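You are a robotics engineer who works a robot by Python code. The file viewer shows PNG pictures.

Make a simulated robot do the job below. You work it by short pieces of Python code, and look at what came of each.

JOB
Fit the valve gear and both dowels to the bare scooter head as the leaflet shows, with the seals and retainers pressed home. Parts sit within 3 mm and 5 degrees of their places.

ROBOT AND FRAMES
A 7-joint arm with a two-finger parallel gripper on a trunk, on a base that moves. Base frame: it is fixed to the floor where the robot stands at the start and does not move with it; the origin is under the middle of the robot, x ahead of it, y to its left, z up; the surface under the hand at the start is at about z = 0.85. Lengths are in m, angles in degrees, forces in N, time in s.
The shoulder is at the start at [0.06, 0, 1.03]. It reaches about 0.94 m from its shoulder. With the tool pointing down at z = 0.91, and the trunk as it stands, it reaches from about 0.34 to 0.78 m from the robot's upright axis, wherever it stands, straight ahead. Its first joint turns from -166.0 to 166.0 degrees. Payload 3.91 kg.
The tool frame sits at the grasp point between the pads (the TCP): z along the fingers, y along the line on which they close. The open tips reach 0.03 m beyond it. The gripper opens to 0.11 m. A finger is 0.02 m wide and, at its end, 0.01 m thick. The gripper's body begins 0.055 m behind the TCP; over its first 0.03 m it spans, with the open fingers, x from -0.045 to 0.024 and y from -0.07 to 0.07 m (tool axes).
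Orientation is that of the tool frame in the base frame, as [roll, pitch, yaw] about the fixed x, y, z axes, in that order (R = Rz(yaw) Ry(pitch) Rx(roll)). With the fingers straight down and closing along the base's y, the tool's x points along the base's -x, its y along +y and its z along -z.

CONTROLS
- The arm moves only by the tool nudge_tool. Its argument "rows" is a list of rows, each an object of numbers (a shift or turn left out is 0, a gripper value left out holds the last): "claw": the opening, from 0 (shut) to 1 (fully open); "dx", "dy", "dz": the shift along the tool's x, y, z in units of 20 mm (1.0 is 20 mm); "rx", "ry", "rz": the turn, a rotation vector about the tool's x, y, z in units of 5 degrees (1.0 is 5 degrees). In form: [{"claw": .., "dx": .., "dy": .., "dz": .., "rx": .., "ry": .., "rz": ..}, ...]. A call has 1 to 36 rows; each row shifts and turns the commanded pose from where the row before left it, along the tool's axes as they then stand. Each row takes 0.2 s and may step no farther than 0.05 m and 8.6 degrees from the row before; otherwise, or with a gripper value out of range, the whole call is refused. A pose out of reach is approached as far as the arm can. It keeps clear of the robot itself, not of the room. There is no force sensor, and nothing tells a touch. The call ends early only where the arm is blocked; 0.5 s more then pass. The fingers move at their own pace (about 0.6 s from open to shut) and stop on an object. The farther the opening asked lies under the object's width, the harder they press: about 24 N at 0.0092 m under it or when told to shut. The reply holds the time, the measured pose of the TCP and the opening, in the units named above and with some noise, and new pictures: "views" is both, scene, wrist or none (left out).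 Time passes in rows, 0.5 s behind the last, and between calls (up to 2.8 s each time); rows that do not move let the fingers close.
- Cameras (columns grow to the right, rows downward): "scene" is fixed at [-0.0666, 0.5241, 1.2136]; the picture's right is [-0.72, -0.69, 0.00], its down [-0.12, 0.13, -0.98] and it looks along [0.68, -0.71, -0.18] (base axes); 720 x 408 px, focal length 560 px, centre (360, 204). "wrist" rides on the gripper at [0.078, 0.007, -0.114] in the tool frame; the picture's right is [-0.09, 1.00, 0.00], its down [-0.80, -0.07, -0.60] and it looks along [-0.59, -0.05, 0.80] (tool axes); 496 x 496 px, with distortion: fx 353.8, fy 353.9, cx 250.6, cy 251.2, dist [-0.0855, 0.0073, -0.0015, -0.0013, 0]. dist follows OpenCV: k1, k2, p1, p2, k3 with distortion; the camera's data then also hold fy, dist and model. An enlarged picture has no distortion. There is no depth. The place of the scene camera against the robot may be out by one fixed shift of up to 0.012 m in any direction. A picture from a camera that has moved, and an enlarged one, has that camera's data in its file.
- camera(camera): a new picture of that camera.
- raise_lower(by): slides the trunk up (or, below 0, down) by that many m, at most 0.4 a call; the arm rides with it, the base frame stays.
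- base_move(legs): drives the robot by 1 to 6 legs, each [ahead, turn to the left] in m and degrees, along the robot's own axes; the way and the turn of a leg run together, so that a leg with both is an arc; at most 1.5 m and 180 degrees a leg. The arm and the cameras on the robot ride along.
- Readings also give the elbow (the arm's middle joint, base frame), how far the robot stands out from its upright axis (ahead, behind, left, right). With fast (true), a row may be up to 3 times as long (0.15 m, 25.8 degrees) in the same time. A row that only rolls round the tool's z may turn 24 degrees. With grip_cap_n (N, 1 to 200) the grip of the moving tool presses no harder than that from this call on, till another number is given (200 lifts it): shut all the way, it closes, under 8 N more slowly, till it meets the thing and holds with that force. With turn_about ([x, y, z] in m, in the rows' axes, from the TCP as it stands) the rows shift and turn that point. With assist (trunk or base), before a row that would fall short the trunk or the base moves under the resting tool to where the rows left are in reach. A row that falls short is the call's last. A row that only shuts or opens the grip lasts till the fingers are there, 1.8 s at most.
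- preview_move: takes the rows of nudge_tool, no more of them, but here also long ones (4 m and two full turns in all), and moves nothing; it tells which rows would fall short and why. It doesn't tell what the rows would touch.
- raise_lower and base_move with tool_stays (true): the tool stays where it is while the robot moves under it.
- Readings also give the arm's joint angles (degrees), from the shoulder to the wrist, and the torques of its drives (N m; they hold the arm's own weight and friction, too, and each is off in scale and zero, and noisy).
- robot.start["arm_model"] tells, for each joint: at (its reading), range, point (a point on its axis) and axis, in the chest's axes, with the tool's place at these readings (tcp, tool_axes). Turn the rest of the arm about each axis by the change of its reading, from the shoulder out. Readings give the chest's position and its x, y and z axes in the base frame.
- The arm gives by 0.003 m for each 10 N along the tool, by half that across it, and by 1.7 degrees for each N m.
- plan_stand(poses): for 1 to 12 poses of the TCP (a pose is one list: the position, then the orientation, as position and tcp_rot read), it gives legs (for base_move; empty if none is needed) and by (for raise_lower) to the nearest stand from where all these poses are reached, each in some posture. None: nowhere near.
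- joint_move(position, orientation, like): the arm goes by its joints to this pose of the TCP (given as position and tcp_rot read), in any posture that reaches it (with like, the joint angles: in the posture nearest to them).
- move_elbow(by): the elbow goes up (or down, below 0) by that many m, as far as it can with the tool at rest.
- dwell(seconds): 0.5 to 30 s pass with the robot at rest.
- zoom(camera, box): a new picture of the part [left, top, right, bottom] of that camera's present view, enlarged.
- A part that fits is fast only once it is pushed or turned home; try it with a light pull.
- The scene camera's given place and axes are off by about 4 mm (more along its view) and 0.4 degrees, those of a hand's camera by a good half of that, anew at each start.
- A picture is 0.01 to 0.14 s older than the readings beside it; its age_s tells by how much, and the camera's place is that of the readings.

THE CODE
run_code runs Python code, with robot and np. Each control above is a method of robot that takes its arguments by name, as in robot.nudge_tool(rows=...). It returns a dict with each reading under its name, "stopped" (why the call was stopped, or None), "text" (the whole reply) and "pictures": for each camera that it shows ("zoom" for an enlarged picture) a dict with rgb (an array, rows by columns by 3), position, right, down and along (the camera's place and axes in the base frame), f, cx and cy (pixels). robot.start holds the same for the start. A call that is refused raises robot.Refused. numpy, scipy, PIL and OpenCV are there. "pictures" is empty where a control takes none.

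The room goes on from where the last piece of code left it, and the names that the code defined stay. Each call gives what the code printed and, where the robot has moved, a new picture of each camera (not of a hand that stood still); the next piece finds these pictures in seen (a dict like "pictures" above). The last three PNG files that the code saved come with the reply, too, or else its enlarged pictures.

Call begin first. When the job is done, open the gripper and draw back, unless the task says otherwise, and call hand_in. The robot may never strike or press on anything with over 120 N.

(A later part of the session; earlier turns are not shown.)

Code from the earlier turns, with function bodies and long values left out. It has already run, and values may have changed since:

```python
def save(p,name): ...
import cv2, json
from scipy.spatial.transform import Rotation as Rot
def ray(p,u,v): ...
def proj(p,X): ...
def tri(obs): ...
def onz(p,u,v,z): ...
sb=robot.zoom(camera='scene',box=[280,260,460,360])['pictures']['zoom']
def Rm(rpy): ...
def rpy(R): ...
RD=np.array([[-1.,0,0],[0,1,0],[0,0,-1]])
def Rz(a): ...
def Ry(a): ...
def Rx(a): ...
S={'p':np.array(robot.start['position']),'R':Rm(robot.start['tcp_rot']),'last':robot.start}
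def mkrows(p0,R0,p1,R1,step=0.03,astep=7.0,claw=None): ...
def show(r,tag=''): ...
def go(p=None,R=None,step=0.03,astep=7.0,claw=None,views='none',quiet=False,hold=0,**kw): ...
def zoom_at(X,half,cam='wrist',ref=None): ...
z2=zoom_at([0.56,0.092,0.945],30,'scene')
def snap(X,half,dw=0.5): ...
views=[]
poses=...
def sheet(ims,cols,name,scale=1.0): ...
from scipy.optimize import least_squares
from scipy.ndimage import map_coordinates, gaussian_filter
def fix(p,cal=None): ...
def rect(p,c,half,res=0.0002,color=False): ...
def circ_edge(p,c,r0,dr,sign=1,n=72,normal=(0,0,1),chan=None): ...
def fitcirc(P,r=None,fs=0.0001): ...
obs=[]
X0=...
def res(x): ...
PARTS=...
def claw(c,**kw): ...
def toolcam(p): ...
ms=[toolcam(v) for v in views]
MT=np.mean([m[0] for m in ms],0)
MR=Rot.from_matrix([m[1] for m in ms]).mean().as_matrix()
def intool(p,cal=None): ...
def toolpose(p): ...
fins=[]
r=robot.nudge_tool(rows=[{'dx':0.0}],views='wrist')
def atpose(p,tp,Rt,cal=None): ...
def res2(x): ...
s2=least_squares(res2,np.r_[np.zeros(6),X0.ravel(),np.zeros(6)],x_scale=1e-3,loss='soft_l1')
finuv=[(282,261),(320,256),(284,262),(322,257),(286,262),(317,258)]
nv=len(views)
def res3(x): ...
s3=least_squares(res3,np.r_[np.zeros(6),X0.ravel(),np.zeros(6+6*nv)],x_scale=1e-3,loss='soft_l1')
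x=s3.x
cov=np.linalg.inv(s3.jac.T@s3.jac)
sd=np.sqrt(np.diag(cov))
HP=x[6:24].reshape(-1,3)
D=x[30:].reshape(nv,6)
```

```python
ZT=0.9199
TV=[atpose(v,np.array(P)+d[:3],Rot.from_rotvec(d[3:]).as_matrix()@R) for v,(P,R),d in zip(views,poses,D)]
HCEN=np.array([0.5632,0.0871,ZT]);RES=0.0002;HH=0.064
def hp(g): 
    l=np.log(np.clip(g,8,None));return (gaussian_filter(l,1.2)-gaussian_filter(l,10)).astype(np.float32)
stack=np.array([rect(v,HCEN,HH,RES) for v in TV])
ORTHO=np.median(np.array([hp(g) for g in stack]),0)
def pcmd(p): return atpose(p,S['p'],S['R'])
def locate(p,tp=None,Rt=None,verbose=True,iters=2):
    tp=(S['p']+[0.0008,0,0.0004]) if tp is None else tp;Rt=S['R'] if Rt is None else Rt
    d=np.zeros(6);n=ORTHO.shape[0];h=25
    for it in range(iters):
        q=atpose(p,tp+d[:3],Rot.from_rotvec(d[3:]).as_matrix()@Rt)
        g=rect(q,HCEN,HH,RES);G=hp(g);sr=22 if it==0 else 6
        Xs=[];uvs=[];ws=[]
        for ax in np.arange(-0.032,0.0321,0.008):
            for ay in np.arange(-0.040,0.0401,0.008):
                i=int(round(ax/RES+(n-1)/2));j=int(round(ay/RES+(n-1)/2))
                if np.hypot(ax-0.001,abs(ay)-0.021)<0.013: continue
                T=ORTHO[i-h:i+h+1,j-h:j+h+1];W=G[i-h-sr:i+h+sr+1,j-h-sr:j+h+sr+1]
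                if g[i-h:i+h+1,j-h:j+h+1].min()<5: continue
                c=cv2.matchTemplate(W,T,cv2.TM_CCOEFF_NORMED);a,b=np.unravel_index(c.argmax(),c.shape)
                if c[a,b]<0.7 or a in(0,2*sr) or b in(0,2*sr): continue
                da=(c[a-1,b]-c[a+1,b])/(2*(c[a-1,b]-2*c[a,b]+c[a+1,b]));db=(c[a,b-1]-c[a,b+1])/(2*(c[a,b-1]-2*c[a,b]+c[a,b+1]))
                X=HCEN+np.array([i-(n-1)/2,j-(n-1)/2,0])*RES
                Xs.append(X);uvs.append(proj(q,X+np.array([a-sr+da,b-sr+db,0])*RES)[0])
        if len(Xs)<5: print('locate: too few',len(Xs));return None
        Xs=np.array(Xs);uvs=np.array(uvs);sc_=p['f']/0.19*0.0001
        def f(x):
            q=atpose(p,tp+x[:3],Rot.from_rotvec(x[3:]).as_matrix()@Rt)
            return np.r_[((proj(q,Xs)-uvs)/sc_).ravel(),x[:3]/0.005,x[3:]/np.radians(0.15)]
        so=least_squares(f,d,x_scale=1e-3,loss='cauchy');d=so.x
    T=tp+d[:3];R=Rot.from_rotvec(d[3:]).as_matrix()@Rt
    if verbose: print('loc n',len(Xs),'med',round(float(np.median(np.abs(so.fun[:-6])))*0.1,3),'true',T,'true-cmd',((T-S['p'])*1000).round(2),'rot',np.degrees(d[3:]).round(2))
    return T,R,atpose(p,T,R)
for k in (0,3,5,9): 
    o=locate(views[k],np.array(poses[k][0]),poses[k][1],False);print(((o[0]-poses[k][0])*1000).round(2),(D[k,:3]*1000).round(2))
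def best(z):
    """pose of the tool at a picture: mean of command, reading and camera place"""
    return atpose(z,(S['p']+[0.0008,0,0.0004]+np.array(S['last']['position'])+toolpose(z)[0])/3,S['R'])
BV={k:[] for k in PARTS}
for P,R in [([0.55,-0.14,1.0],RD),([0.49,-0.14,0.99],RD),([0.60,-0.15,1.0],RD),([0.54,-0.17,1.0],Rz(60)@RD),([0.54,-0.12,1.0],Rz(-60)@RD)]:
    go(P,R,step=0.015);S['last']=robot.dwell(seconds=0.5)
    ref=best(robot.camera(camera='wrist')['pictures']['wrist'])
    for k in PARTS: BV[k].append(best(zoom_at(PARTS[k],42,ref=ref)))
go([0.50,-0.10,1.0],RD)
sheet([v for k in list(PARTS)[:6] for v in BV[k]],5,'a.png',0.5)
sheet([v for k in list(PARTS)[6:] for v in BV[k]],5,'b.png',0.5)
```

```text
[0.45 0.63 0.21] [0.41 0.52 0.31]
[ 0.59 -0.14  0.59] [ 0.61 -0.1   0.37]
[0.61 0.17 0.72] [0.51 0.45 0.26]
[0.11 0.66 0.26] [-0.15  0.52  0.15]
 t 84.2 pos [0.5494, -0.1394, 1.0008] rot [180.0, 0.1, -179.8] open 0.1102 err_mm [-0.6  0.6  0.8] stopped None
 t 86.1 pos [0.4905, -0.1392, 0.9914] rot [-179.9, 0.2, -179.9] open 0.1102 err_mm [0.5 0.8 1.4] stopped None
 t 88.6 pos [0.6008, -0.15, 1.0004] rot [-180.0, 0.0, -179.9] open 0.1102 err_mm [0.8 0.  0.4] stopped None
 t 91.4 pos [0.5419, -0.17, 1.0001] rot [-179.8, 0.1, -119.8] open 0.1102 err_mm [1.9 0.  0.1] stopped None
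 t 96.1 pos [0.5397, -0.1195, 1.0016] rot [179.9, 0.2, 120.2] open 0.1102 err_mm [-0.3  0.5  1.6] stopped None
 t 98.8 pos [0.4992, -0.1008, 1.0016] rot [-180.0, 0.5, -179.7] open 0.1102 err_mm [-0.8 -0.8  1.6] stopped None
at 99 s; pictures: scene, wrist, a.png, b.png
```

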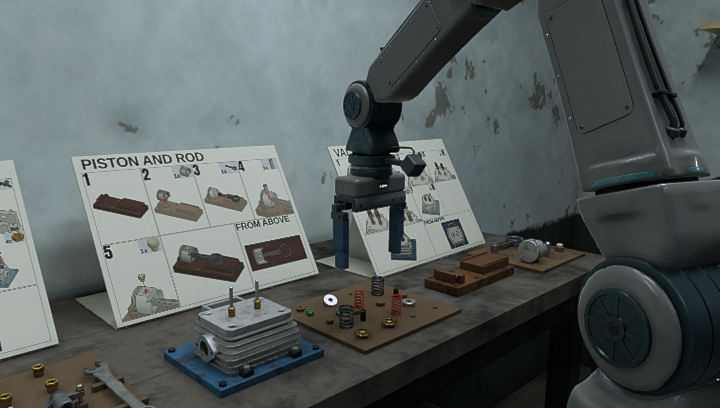

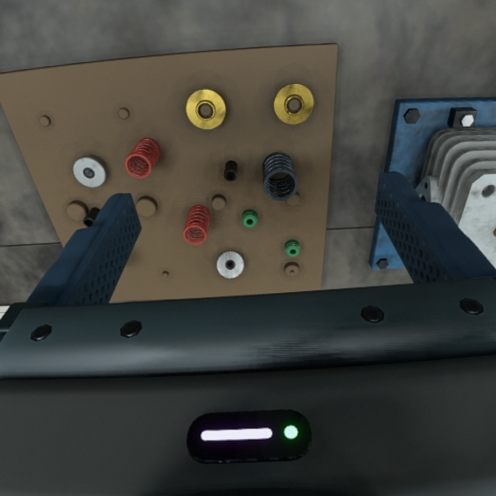

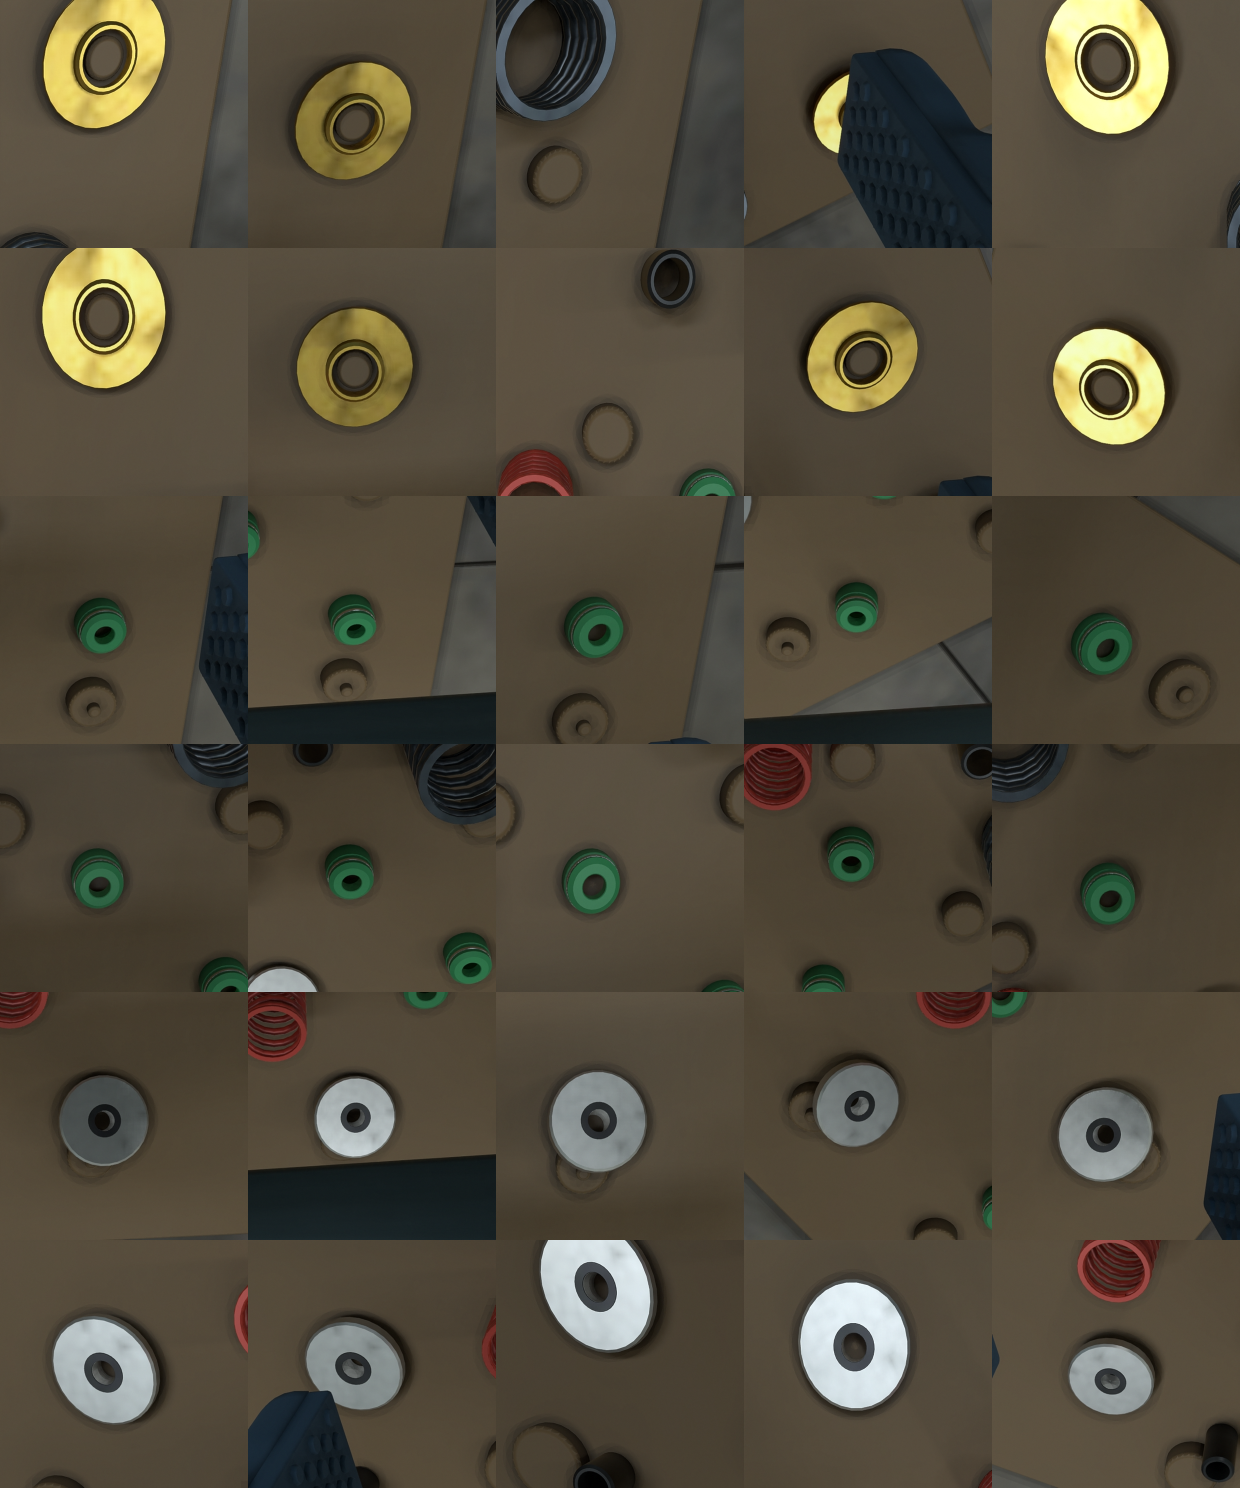

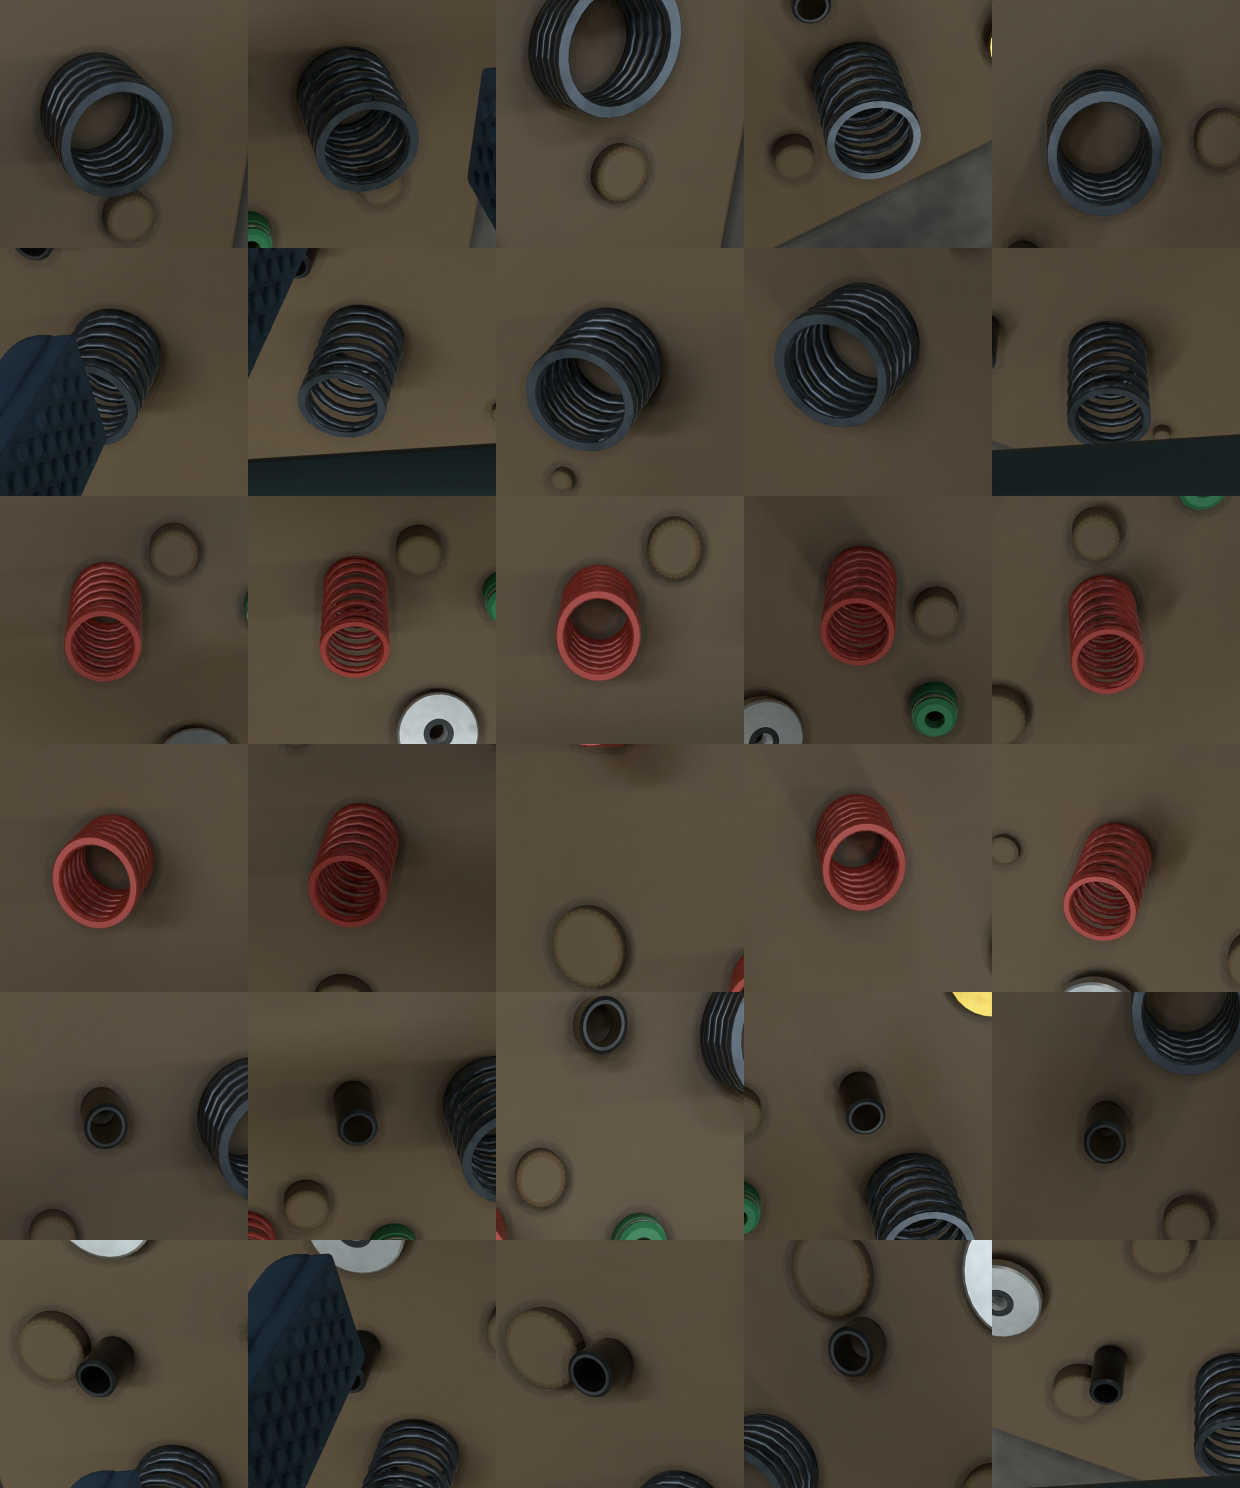

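```python
M={'seat1':[(106,57),(358,126),None,None,(1104,63)],
'seat2':[(104,317),(355,372),None,(864,361),(1106,391)],
'seal1':[(104,635),(356,631),(599,634),(857,618),(1107,650)],
'seal2':[(99,887),(351,882),(594,887),(851,864),(1110,901)],
'ret1':[(104,1120),(355,1117),(598,1120),(859,1105),(1103,1135)],
'ret2':[(104,1372),(353,1368),(595,1286),(854,1347),(1110,1381)],
'out1':[(117,139),(367,146),None,(874,140),(1105,153)],
'out2':[None,(342,403),(580,399),(832,370),None],
'in1':[(103,646),(355,650),(598,636),(858,631),(1107,661)],
'in2':[(95,882),(348,891),None,(864,867),(1100,909)],
'dow1':[(106,1126),(357,1128),(604,1025),(865,1117),(1105,1143)],
'dow2':[(97,1379),None,(590,1375),(851,1353),(1106,1391)]}
TOP={}
for n,(k,m) in enumerate(M.items()):
    ob=[(BV[k][i],(uv[0]-248*i)*2+0.5,(uv[1]-248*(n%6))*2+0.5) for i,uv in enumerate(m) if uv]
    TOP[k],e=tri(ob);print(k,TOP[k],e)
# scene camera: head holes, stem tips (zoom z2) and part tops (zoom sb)
so=[(z2,HP[0],(588,290)),(z2,HP[1],(254,395)),(z2,HP[3],(92,311)),(z2,HP[4],(421,84)),(z2,HP[5],(246,129)),
    (sb,TOP['seat1'],(331,285)),(sb,TOP['seat2'],(436,243)),(sb,TOP['seal1'],(121,201)),(sb,TOP['ret1'],(202,163)),(sb,TOP['ret2'],(516,167)),(sb,TOP['out1'],(265,191)),(sb,TOP['out2'],(390,75)),(sb,TOP['in1'],(316,131)),(sb,TOP['in2'],(464,148)),(sb,TOP['dow1'],(333,205)),(sb,TOP['dow2'],(463,120))]
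def rs(x): return np.concatenate([(proj(fix(p,x),X)[0]-uv)/(p['f']/0.8*(0.0002 if p is z2 else 0.0005)) for p,X,uv in so]+[x[:3]/0.008,x[3:]/np.radians(0.4)])
ss=least_squares(rs,np.zeros(6),x_scale=1e-3);SCAL=ss.x;print(SCAL[:3]*1000,np.degrees(SCAL[3:]),ss.fun.round(1))
def zs(X,half):
    ref=fix(robot.start['pictures']['scene'],SCAL)
    return fix(zoom_at(X,half,'scene',ref),SCAL)
def draw(p,circles=(),pts=(),gain=1.0):
    im=np.clip(p['rgb'].astype(float)*gain,0,255).astype(np.uint8).copy()
    for c in circles:
        C,r=c[0],c[1];n=np.array(c[2] if len(c)>2 else (0,0,1.));a=np.cross(n,[0,1,0.013]);a/=np.linalg.norm(a);b=np.cross(n,a)
        t=np.linspace(0,2*np.pi,48,endpoint=False)
        for u,v in proj(p,np.array(C)+r*(np.outer(np.cos(t),a)+np.outer(np.sin(t),b))):
            if abs(u)<3000 and abs(v)<3000: cv2.circle(im,(int(round(u*16)),int(round(v*16))),14,(255,0,255),-1,cv2.LINE_AA,4)
    for X in pts:
        u,v=proj(p,X)[0];cv2.drawMarker(im,(int(round(u)),int(round(v))),(0,255,255),cv2.MARKER_CROSS,9,1)
    return im
ims=[]
for k in ['seat1','seal1','ret1','ret2','out1','in1']:
    z=zs(TOP[k]-[0,0,0.016 if k[:2] in('ou','in') else 0.004],17);ims.append(draw(z,pts=[TOP[k]-[0,0,0.005*i] for i in range(9 if k[:2] in('ou','in') else 4)],gain=1.6))
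sheet(ims,2,'a.png')
```

```text
seat1 [ 0.4855 -0.0707  0.869 ] [0.56, 0.69, 0.16]
seat2 [ 0.4839 -0.1308  0.8681] [0.42, 0.44, 0.03, 0.23]
seal1 [ 0.6096 -0.0741  0.8676] [0.62, 0.4, 0.26, 0.52, 0.02]
seal2 [ 0.576  -0.1091  0.867 ] [0.55, 0.46, 0.28, 0.35, 0.09]
ret1 [ 0.6195 -0.1307  0.8674] [0.42, 0.35, 0.19, 0.36, 0.11]
ret2 [ 0.5215 -0.2283  0.8656] [0.31, 0.48, 0.12, 0.25, 0.16]
out1 [ 0.5339 -0.0831  0.8885] [0.37, 0.31, 0.25, 0.17]
out2 [ 0.5992 -0.2321  0.8884] [0.27, 0.37, 0.23]
in1 [ 0.5701 -0.151   0.8893] [0.44, 0.32, 0.16, 0.28, 0.06]
in2 [ 0.5105 -0.1795  0.889 ] [0.2, 0.51, 0.08, 0.33]
dow1 [ 0.5301 -0.1191  0.8749] [0.3, 0.42, 0.07, 0.14, 0.19]
dow2 [ 0.5601 -0.2383  0.8757] [0.16, 0.29, 0.18, 0.29]
[ 1.5103 -0.0314  8.2386] [-0.1569  0.1644 -0.4948] [ 0.1 -0.8  0.7  0.1  0.9  0.2 -0.9 -0.3 -0.8  0.1 -0.1 -0.6  0.6  0.9 -0.5 -0.   0.  -0.5 -0.2 -0.7 -0.8  2.5  0.5  0.7 -0.2 -0.5  0.6  0.4 -0.5
  0.6  0.3 -1.   0.2 -0.   1.  -0.4  0.4 -1.2]
at 99 s; pictures: a.png
```

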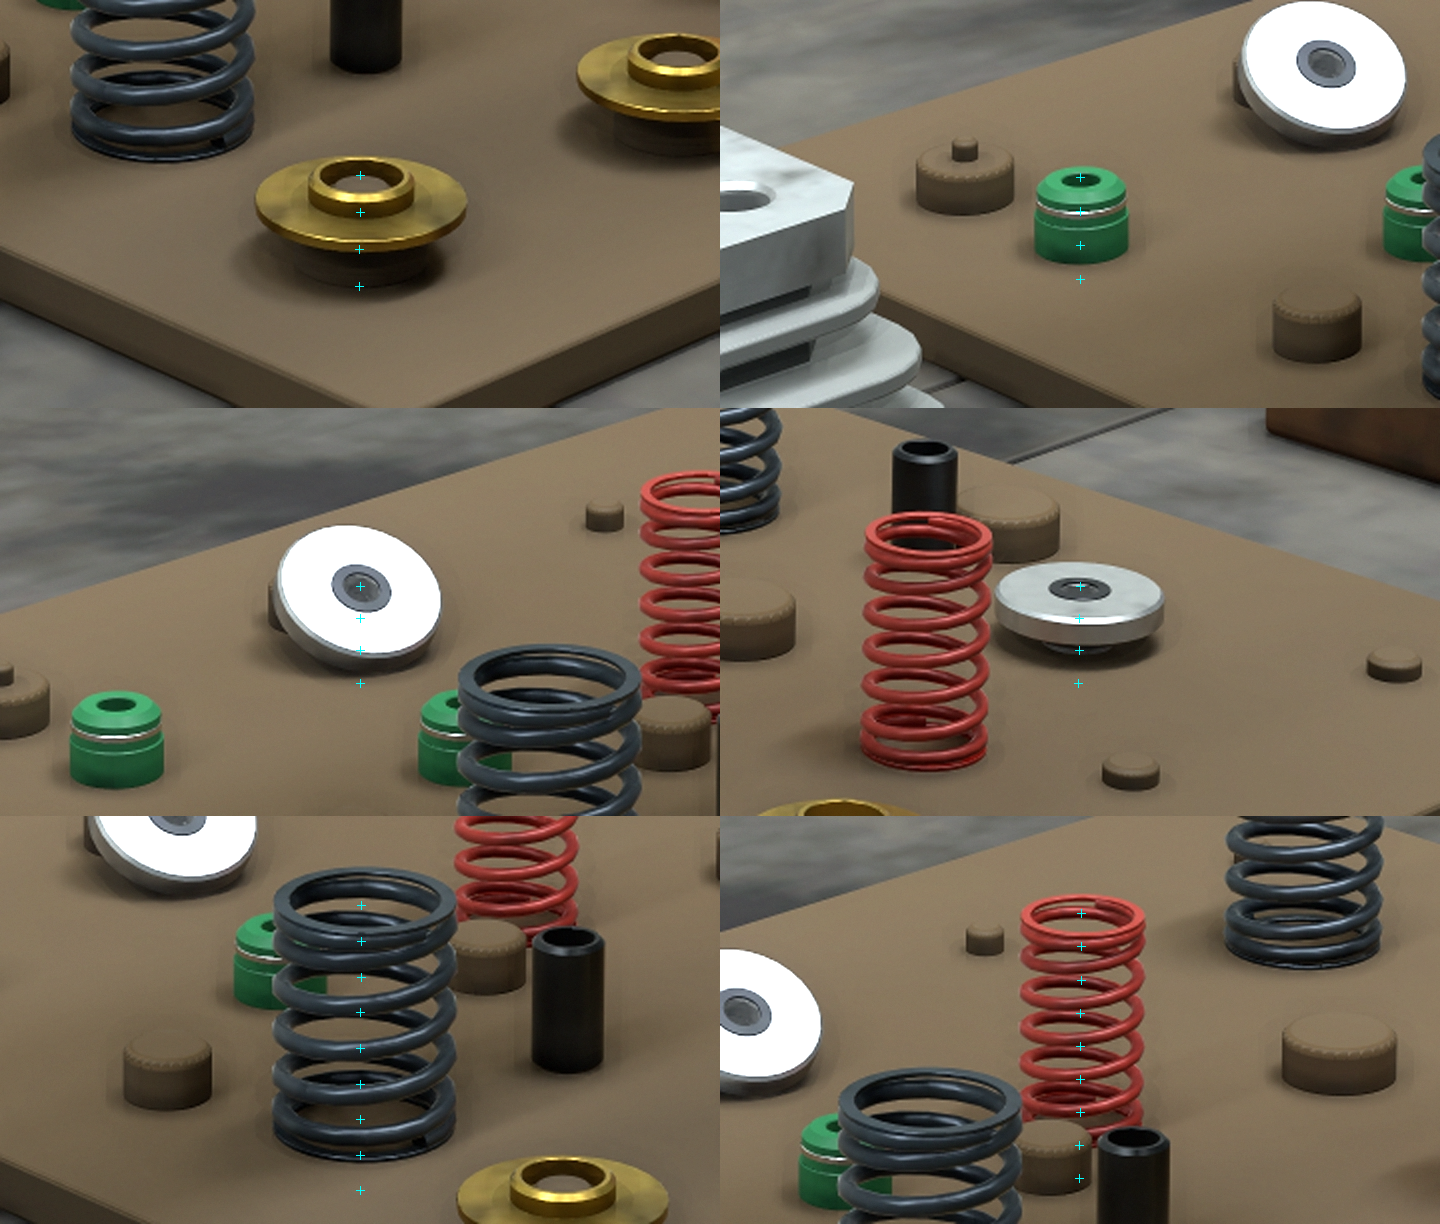

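```python
OFF=np.array([0.0008,-0.0001,0.0004])
def tipgo(tip,R=None,**kw):
    R=S['R'] if R is None else R
    return go(np.array(tip)-0.03*R[:,2]-OFF,R,**kw)
def tipnow(): return S['p']+OFF+0.03*S['R'][:,2]
def W(w): return w/0.11
def wz(X,half=42):
    ref=best(robot.camera(camera='wrist')['pictures']['wrist']);return best(zoom_at(X,half,ref=ref))
def rest(t=0.5): S['last']=robot.dwell(seconds=t);return S['last']
k='seat1';c=TOP[k]
tipgo([c[0],c[1],0.93],RD,claw=W(0.036),step=0.02)
tipgo([c[0],c[1],0.876],step=0.008);rest()
z=wz(c);cf=c.copy();cf[2]=0.8654
P=circ_edge(z,cf,0.0132,0.002,sign=-1);cc,rr,e=fitcirc(P);print(cc,rr,e,tipnow())
sheet([draw(z,[(cc,rr)],[tipnow()]),draw(zs(c+[0,0,0.005],22),[(cc,rr)],[tipnow()],1.5)],2,'a.png')
```

```text
t 99.7 pos [0.484, -0.0711, 0.9611] rot [-179.8, 0.2, -179.7] open 0.0362 err_mm [-0.7 -0.5  1.5] stopped None
 t 101.5 pos [0.4853, -0.0708, 0.9062] rot [-179.9, 0.2, -179.8] open 0.0362 err_mm [ 0.6 -0.2  0.6] stopped None
[ 0.4857 -0.071   0.8654] 0.013451374737836272 2.1756175906819004e-05 [ 0.4855 -0.0707  0.876 ]
at 102 s; pictures: scene, wrist, a.png
```

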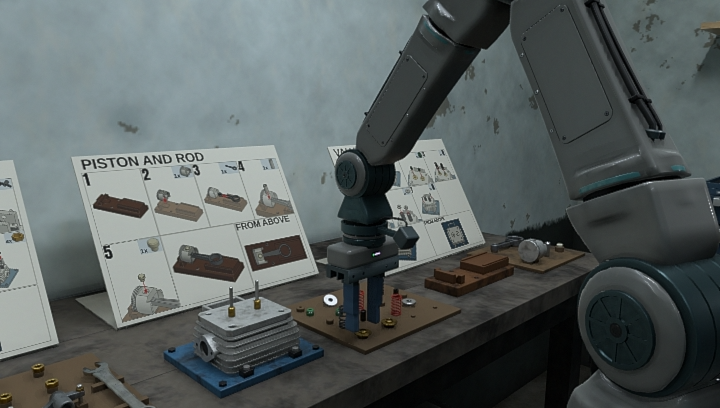

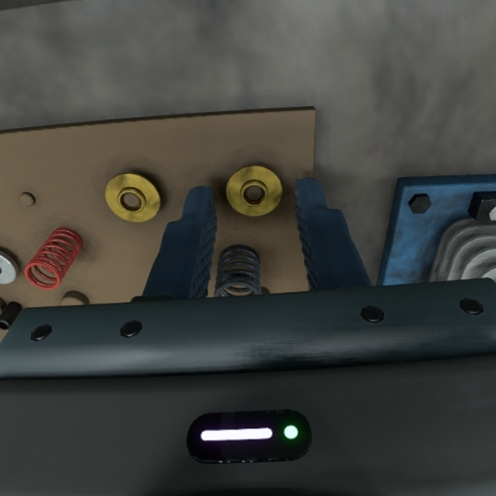

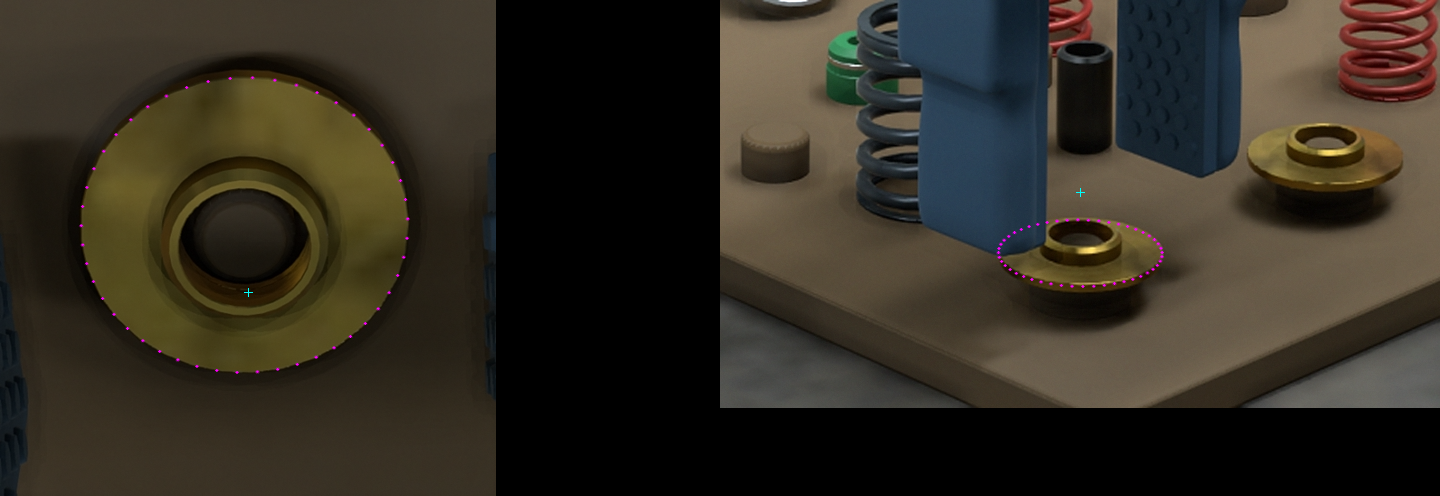

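```python
tipgo([0.4857,-0.0709,0.8612],step=0.004);rest()
a=zs(c,20)
r=claw(0.0,grip_cap_n=15);show(r);show(rest())
b=zs(c,20)
tipgo([0.4857,-0.0709,0.885],step=0.005);r=rest();show(r)
def held(zc,r0,dr=0.0015,sign=-1,half=42,xy=(0,0),chan=None,rfix=None):
    """circle of the held part in the tool frame, at zc along the tool"""
    ref=intool(robot.camera(camera='wrist')['pictures']['wrist'])
    z=intool(zoom_at([xy[0],xy[1],zc],half,ref=ref))
    P=circ_edge(z,[xy[0],xy[1],zc],r0,dr,sign=sign,chan=chan);cc,rr,e=fitcirc(P,rfix)
    P=circ_edge(z,cc,rr,0.0004,sign=sign,chan=chan);cc,rr,e=fitcirc(P,rfix)
    print('held',(cc*1000).round(2),'r',round(rr*1000,2),'e',round(e*1000,3))
    return cc,rr,z
cc,rr,z=held(0.03-0.0042,0.0135)
d=zs(tipnow(),20)
sheet([draw(a,gain=1.5),draw(b,gain=1.5),draw(z,[(cc,rr)]),draw(d,[(S['p']+OFF+S['R']@cc,rr)],gain=1.5)],2,'a.png')
```

```text
t 103.1 pos [0.4853, -0.0714, 0.8916] rot [-179.9, 0.2, -179.7] open 0.0362 err_mm [ 0.4 -0.6  0.8] stopped None
 t 104.6 pos [0.4855, -0.0714, 0.8916] rot [-179.9, 0.3, -179.7] open 0.0258 err_mm [ 0.6 -0.6  0.8] stopped None
 t 105.1 pos [0.4855, -0.0714, 0.8916] rot [-179.9, 0.2, -179.7] open 0.0258 err_mm [ 0.6 -0.6  0.8] stopped None
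 t 106.5 pos [0.4849, -0.0718, 0.9172] rot [-179.9, 0.3, -179.7] open 0.0258 err_mm [ 0.  -1.   2.6] stopped None
 t 107.0 pos [0.485, -0.0718, 0.9168] rot [-179.9, 0.3, -179.7] open 0.0258 err_mm [ 0.1 -1.   2.2] stopped None
held [-0.6  -0.09 25.8 ] r 13.47 e 0.083
at 107 s; pictures: scene, wrist, a.png
```

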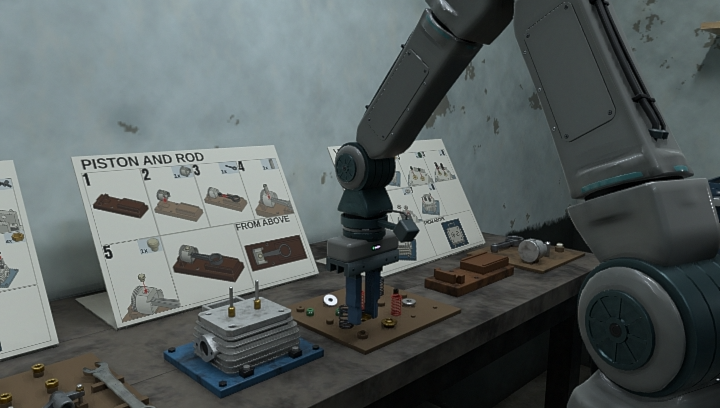

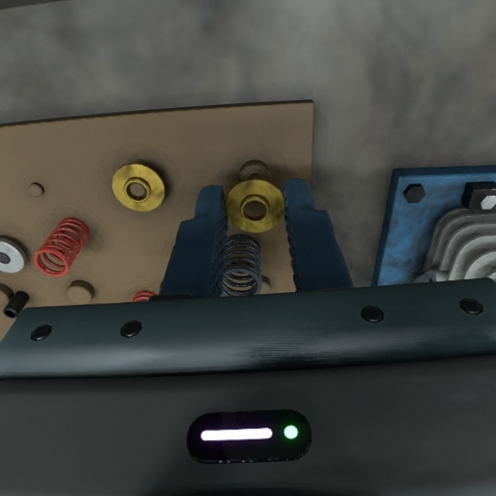

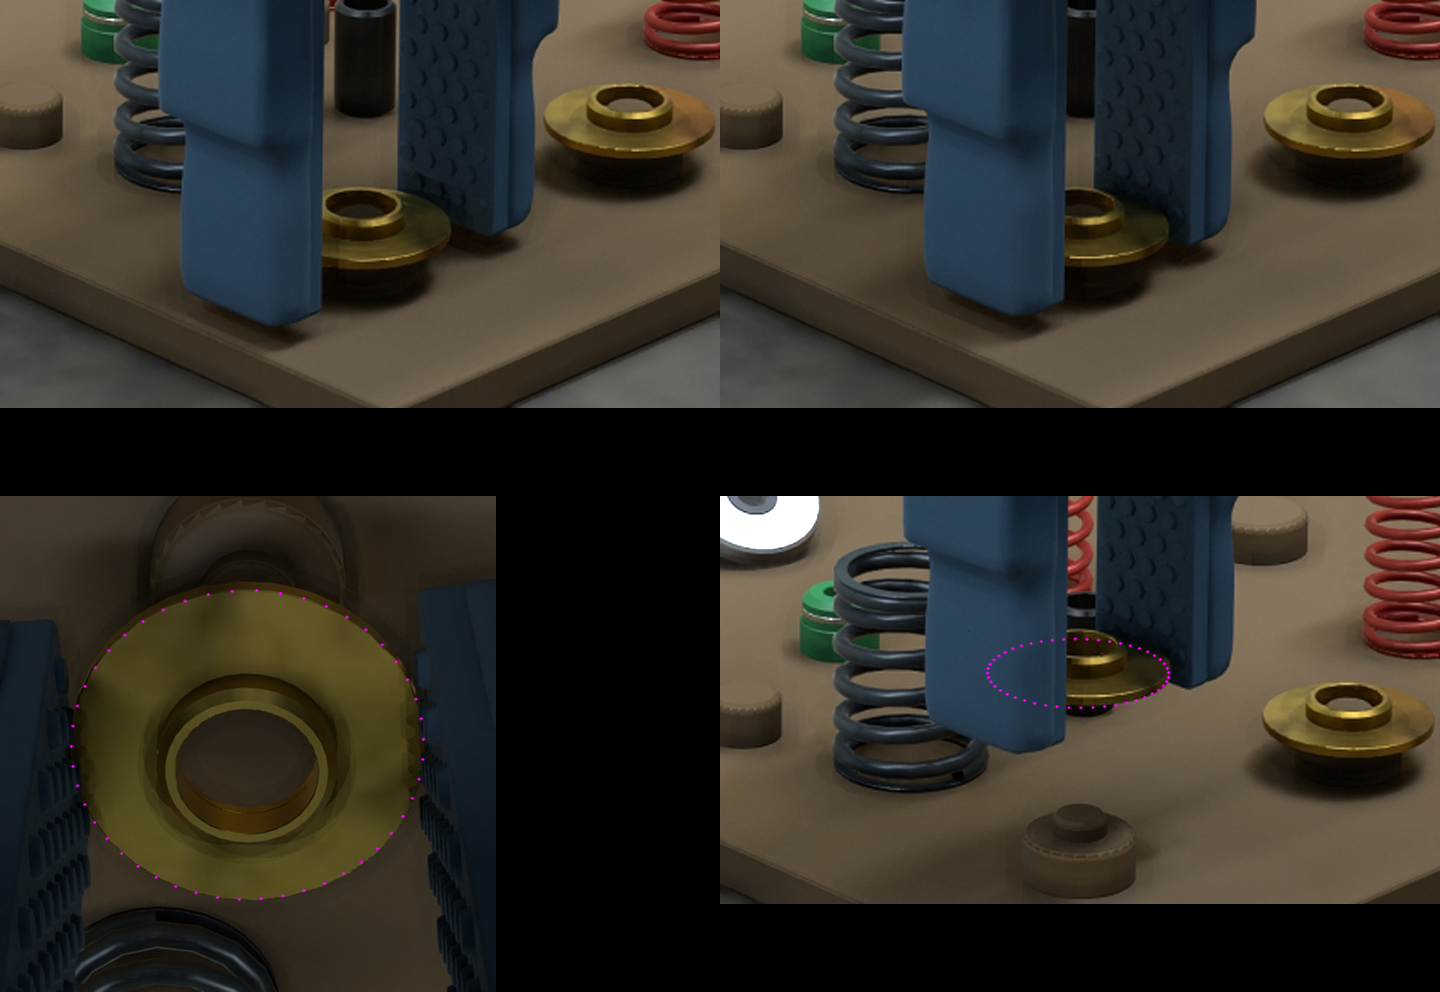

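```python
HELD=cc.copy()
SA=HP[4].copy();SB=HP[5].copy()
tipgo([0.4857,-0.0709,0.99],step=0.02)
tipgo([SA[0],SA[1],0.99],step=0.02)
tipgo([SA[0],SA[1],0.970],step=0.005)
def loc(verbose=True,dw=0.5):
    if dw: rest(dw)
    ref=atpose(robot.camera(camera='wrist')['pictures']['wrist'],S['p']+OFF,S['R'])
    z=zoom_at(HCEN,120,ref=ref)
    return locate(z,verbose=verbose)
T,R,q=loc()
print('part',T+R@HELD,'stem',SA)
sheet([draw(q,[(T+R@HELD,0.0135),(SA-[0,0,0.0005],0.0025),(SB-[0,0,0.0005],0.0025),([SA[0],SA[1],ZT],0.005),([SB[0],SB[1],ZT],0.005)])],1,'a.png',1)
for d in ([0.0003,0,0],[0.0003,0,0],[0.0003,0,0],[0,0.0003,0],[0,0.0003,0],[0,0.0003,0],[-0.0003,0,0],[-0.0003,0,0],[-0.0003,0,0],[0,-0.0003,0],[0,-0.0003,0],[0,-0.0003,0],[0,0,-0.002],[0,0,-0.002]):
    go(S['p']+d,quiet=True);print(d,end=' ');T,R,q=loc()
```

```text
t 108.6 pos [0.4865, -0.0711, 1.0209] rot [-179.9, 0.2, -179.7] open 0.0258 err_mm [ 1.6 -0.3  1.3] stopped None
 t 110.8 pos [0.5631, 0.0678, 1.0202] rot [-179.9, 0.3, -179.7] open 0.0258 err_mm [0.3 1.6 0.6] stopped None
 t 111.9 pos [0.5634, 0.0666, 1.0005] rot [-179.9, 0.2, -179.7] open 0.0258 err_mm [0.6 0.4 0.9] stopped None
loc n 50 med 0.022 true [0.5635 0.0661 1.0005] true-cmd [ 0.7  -0.03  0.92] rot [ 0.02 -0.05  0.26]
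part [0.5642 0.0661 0.9747] stem [0.5636 0.0661 0.9614]
[0.0003, 0, 0] loc n 50 med 0.023 true [0.5635 0.0661 1.0003] true-cmd [ 0.36 -0.02  0.71] rot [ 0.01 -0.02  0.26]
[0.0003, 0, 0] loc n 50 med 0.021 true [0.5635 0.0661 1.0003] true-cmd [ 0.04 -0.04  0.73] rot [ 0.03 -0.05  0.28]
[0.0003, 0, 0] loc n 50 med 0.02 true [0.5635 0.0661 1.0003] true-cmd [-0.26 -0.02  0.73] rot [ 0.02 -0.05  0.27]
[0, 0.0003, 0] loc n 50 med 0.023 true [0.5635 0.0661 1.0003] true-cmd [-0.23 -0.33  0.74] rot [ 0.02 -0.02  0.27]
[0, 0.0003, 0] loc n 50 med 0.023 true [0.5644 0.067  1.0002] true-cmd [0.64 0.26 0.59] rot [ 0.   -0.04  0.26]
[0, 0.0003, 0] loc n 50 med 0.022 true [0.5642 0.0669 1.0003] true-cmd [ 0.51 -0.15  0.66] rot [-0.01 -0.03  0.25]
[-0.0003, 0, 0] loc n 50 med 0.026 true [0.5636 0.0678 1.0001] true-cmd [0.16 0.69 0.52] rot [-0.02 -0.04  0.25]
[-0.0003, 0, 0] loc n 49 med 0.019 true [0.5629 0.0671 1.    ] true-cmd [-0.19  0.04  0.41] rot [-0.01 -0.04  0.26]
[-0.0003, 0, 0] loc n 49 med 0.023 true [0.563  0.0671 1.    ] true-cmd [0.12 0.06 0.38] rot [-0.01 -0.04  0.25]
[0, -0.0003, 0] loc n 49 med 0.022 true [0.563  0.0671 0.9999] true-cmd [0.13 0.34 0.33] rot [ 0.02 -0.05  0.27]
[0, -0.0003, 0] loc n 50 med 0.021 true [0.563  0.0672 1.0009] true-cmd [0.2  0.75 1.26] rot [-0.01 -0.04  0.25]
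[0, -0.0003, 0] loc n 49 med 0.021 true [0.5631 0.0658 1.0007] true-cmd [ 0.22 -0.34  1.09] rot [ 0.03 -0.02  0.27]
[0, 0, -0.002] loc n 49 med 0.021 true [0.5631 0.0659 0.9985] true-cmd [ 0.24 -0.22  0.92] rot [-0.   -0.03  0.26]
[0, 0, -0.002] loc n 49 med 0.021 true [0.5631 0.066  0.9964] true-cmd [ 0.26 -0.14  0.83] rot [-0.02 -0.06  0.26]
at 125 s; pictures: scene, wrist, a.png
```

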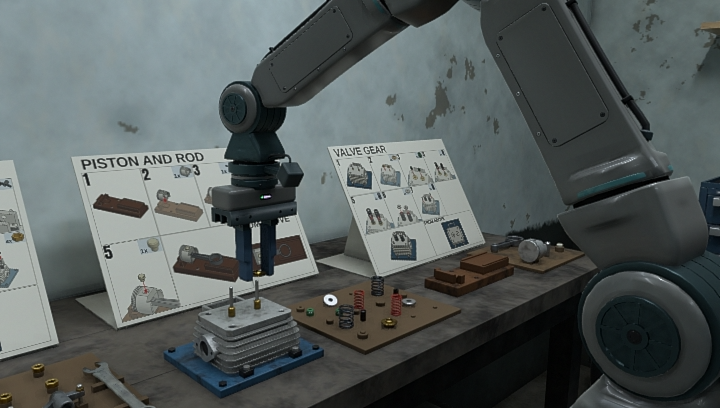

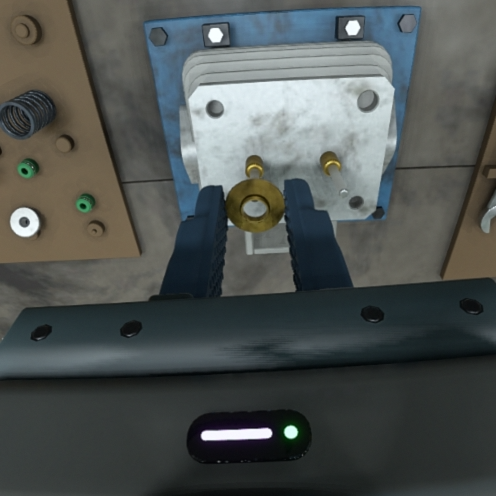

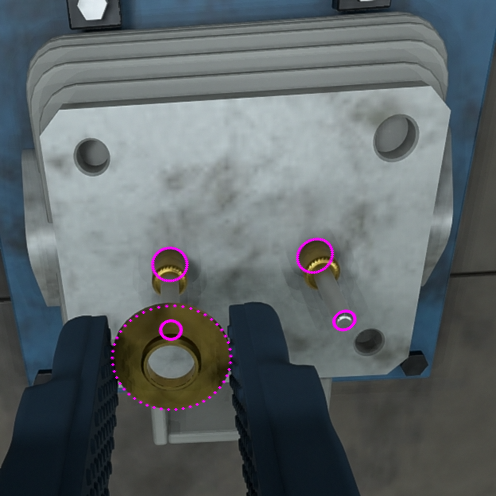

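```python
S['R']=Rz(0.26)@S['R'];go(R=RD,quiet=True)
def align(xy,H,tol=0.00025,n=10,gain=0.7):
    for i in range(n):
        T,R,q=loc(False);pt=T+R@H;e=np.array(xy[:2])-pt[:2]
        print(' align',i,'err',(e*1000).round(2),'z',round(pt[2],4),'dz',round((T-S['p'])[2]*1000,2))
        if np.linalg.norm(e)<tol: break
        if i<n-1: go(S['p']+[gain*e[0],gain*e[1],0],quiet=True)
    return T,R,q
def down(dz,H,xy,step=0.0015,lim=0.0022,rs=0.00075):
    n=int(np.ceil(abs(dz)/step-1e-9))
    for i in range(n):
        go(S['p']-[0,0,dz/n],step=rs,quiet=True);T,R,q=loc(False);pt=T+R@H;lag=(T-S['p'])[2]
        print(' down','xyerr',((np.array(xy[:2])-pt[:2])*1000).round(2),'z',round(pt[2],4),'tipz',round((T+0.03*R[:,2])[2],4),'lag',round(lag*1000,2),'tq',S['last']['joint torques'][1],S['last']['joint torques'][3],'op',S['last']['opening'])
        if lag>lim: print(' contact');break
    return T,R,q
T,R,q=align(SA,HELD,0.0006)
go(S['p']-[0,0,(T+R@HELD)[2]-0.9375],step=0.003)
T,R,q=align(SA,HELD)
cc,rr,z=held(HELD[2],0.0135)
d=zs(tipnow(),20)
sheet([draw(z,[(cc,rr)]),draw(d,[(T+R@cc,rr)],gain=1.5)],2,'a.png')
```

```text
align 0 err [-0.94 -0.58] z 0.9705 dz 0.66
 align 1 err [-0.26  0.02] z 0.9703 dz 0.53
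 t 129.2 pos [0.5637, 0.0653, 0.9646] rot [-179.8, 0.2, 179.6] open 0.0258 err_mm [ 1.5 -0.5  1.8] stopped None
 align 0 err [-0.26  0.55] z 0.9381 dz 1.13
 align 1 err [ 0.33 -0.18] z 0.938 dz 1.07
 align 2 err [ 0.35 -0.18] z 0.938 dz 1.08
 align 3 err [ 0.33 -0.2 ] z 0.938 dz 1.05
 align 4 err [-0.38  0.46] z 0.9379 dz 0.92
 align 5 err [-0.44  0.46] z 0.9379 dz 0.89
 align 6 err [-0.39  0.44] z 0.9379 dz 0.95
 align 7 err [ 0.25 -0.34] z 0.9379 dz 0.91
 align 8 err [ 0.21 -0.36] z 0.9378 dz 0.8
 align 9 err [ 0.22 -0.35] z 0.9378 dz 0.81
code11:32: RuntimeWarning: invalid value encountered in scalar divide
  w=np.clip(d[max(k-3,0):k+4]-d[k]*0.5,0,None);rk=(rr[max(k-3,0):k+4]*w).sum()/w.sum()
Traceback (most recent call last):
  File "code24", line 20, in <module>
    cc,rr,z=held(HELD[2],0.0135)
            ~~~~^^^^^^^^^^^^^^^^
  File "code22", line 11, in held
    P=circ_edge(z,[xy[0],xy[1],zc],r0,dr,sign=sign,chan=chan);cc,rr,e=fitcirc(P,rfix)
                                                                      ~~~~~~~^^^^^^^^
  File "code11", line 38, in fitcirc
    s=least_squares(lambda x:np.linalg.norm(P[:,:2]-x[:2],axis=1)-x[2],[*c,r0],loss='cauchy',f_scale=fs,x_scale=1e-3)
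ValueError: Initial guess is outside of provided bounds
at 137 s; pictures: scene, wrist, 404_zoom.png, 408_zoom.png, 410_zoom.png
```

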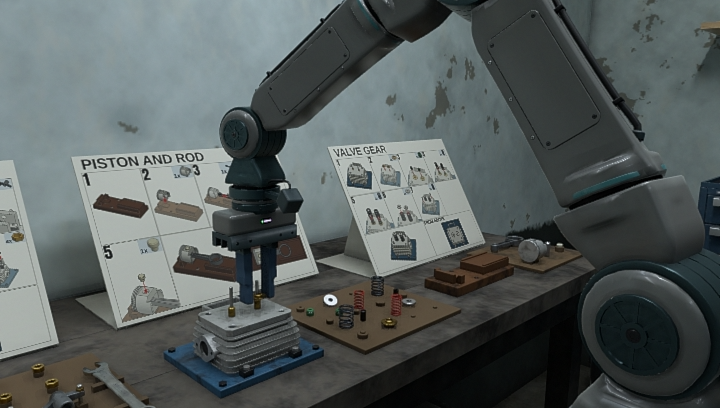

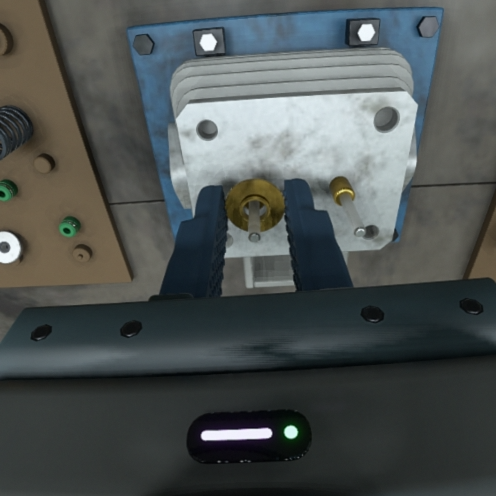

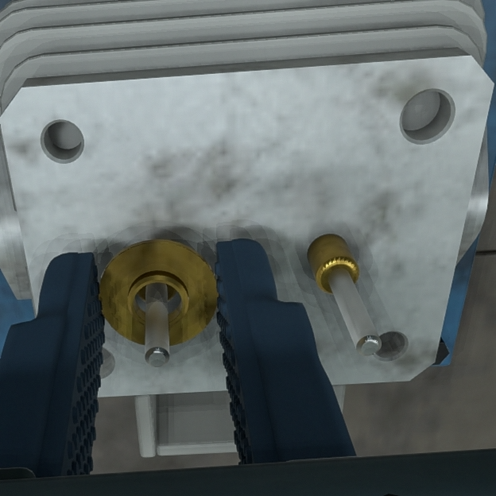

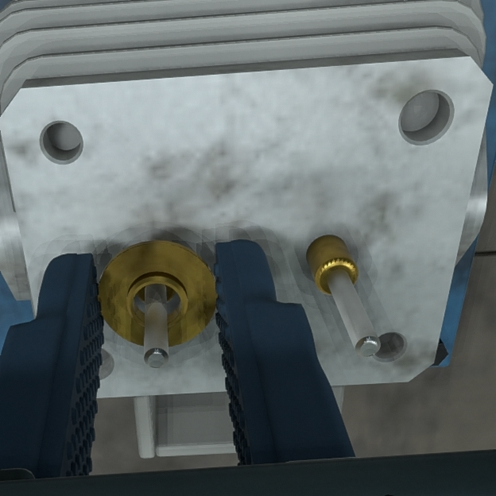

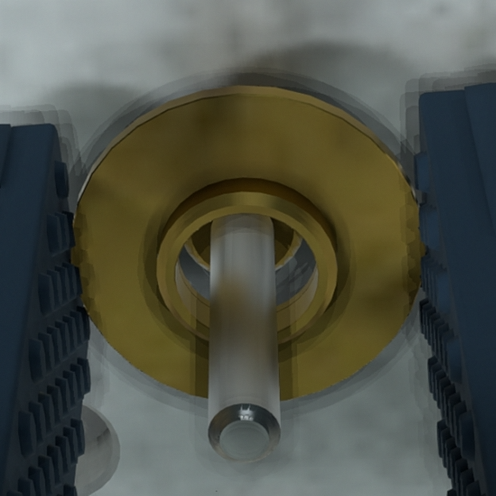

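```python
S['R']=Rz(-0.26)@S['R'];go(R=RD,quiet=True)
_ce=circ_edge
def circ_edge(*a,**k):
    with np.errstate(all='ignore'): P=_ce(*a,**k)
    return P[np.isfinite(P).all(1)]
T,R,q=loc()
T,R,q=down(0.0105,HELD,SA)
yel=lambda im: im[...,0]-im[...,2]
cc,rr,z=held(HELD[2],0.0135,chan=yel)
d=zs(tipnow(),20)
sheet([draw(z,[(cc,rr)]),draw(d,[(T+R@cc,rr)],gain=1.5)],2,'a.png')
```

```text
loc n 37 med 0.033 true [0.5626 0.0664 0.9634] true-cmd [0.44 0.2  0.6 ] rot [-0.05  0.01  0.25]
 down xyerr [ 0.4  -0.32] z 0.9364 tipz 0.9322 lag 0.97 tq -17.65 -7.08 op 0.0258
 down xyerr [0.88 0.05] z 0.9352 tipz 0.931 lag 1.19 tq -17.35 -6.91 op 0.0258
 down xyerr [ 0.83 -0.03] z 0.934 tipz 0.9298 lag 1.5 tq -17.65 -7.0 op 0.0258
 down xyerr [ 0.78 -0.13] z 0.9329 tipz 0.9287 lag 1.9 tq -17.54 -7.0 op 0.0258
 down xyerr [0.03 0.02] z 0.9319 tipz 0.9277 lag 2.4 tq -16.09 -5.54 op 0.0258
 contact
held [-0.45  0.11 25.8 ] r 13.68 e 0.114
at 144 s; pictures: scene, wrist, a.png
```

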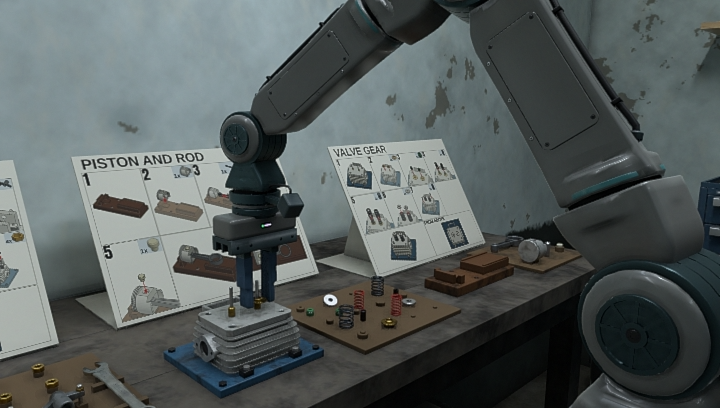

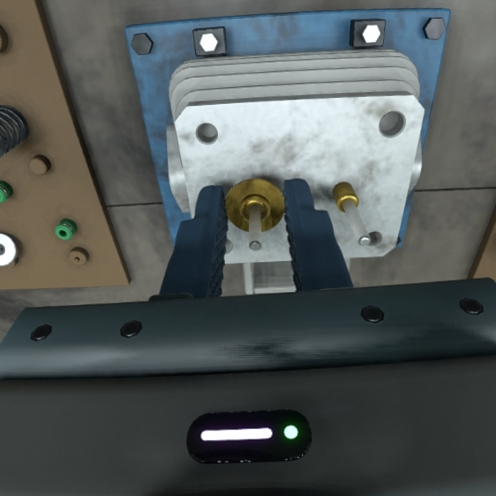

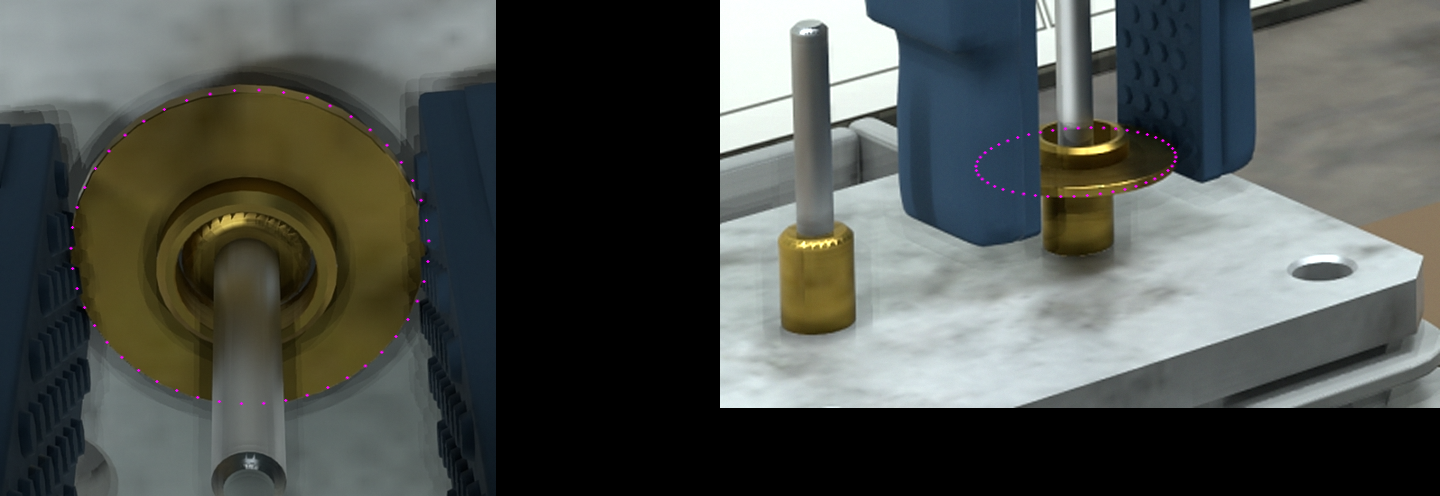

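```python
T,R,q=down(0.006,HELD,SA,lim=0.0035)
cc,rr,z=held(HELD[2],0.0135,chan=yel)
d=zs(tipnow(),20)
sheet([draw(z,[(cc,rr)]),draw(d,[(T+R@cc,rr)],gain=1.5)],2,'a.png')
```

```text
down xyerr [-0.09 -0.03] z 0.9311 tipz 0.9269 lag 3.14 tq -14.69 -4.78 op 0.0258
 down xyerr [-0.43 -0.03] z 0.9295 tipz 0.9253 lag 2.99 tq -14.91 -5.0 op 0.0261
 down xyerr [-0.82  0.07] z 0.9282 tipz 0.924 lag 3.23 tq -14.69 -3.89 op 0.0261
 down xyerr [-0.78  0.11] z 0.9276 tipz 0.9234 lag 4.1 tq -13.79 -3.51 op 0.0261
 contact
held [-0.12 -0.18 25.8 ] r 13.53 e 0.193
at 148 s; pictures: scene, wrist, a.png
```

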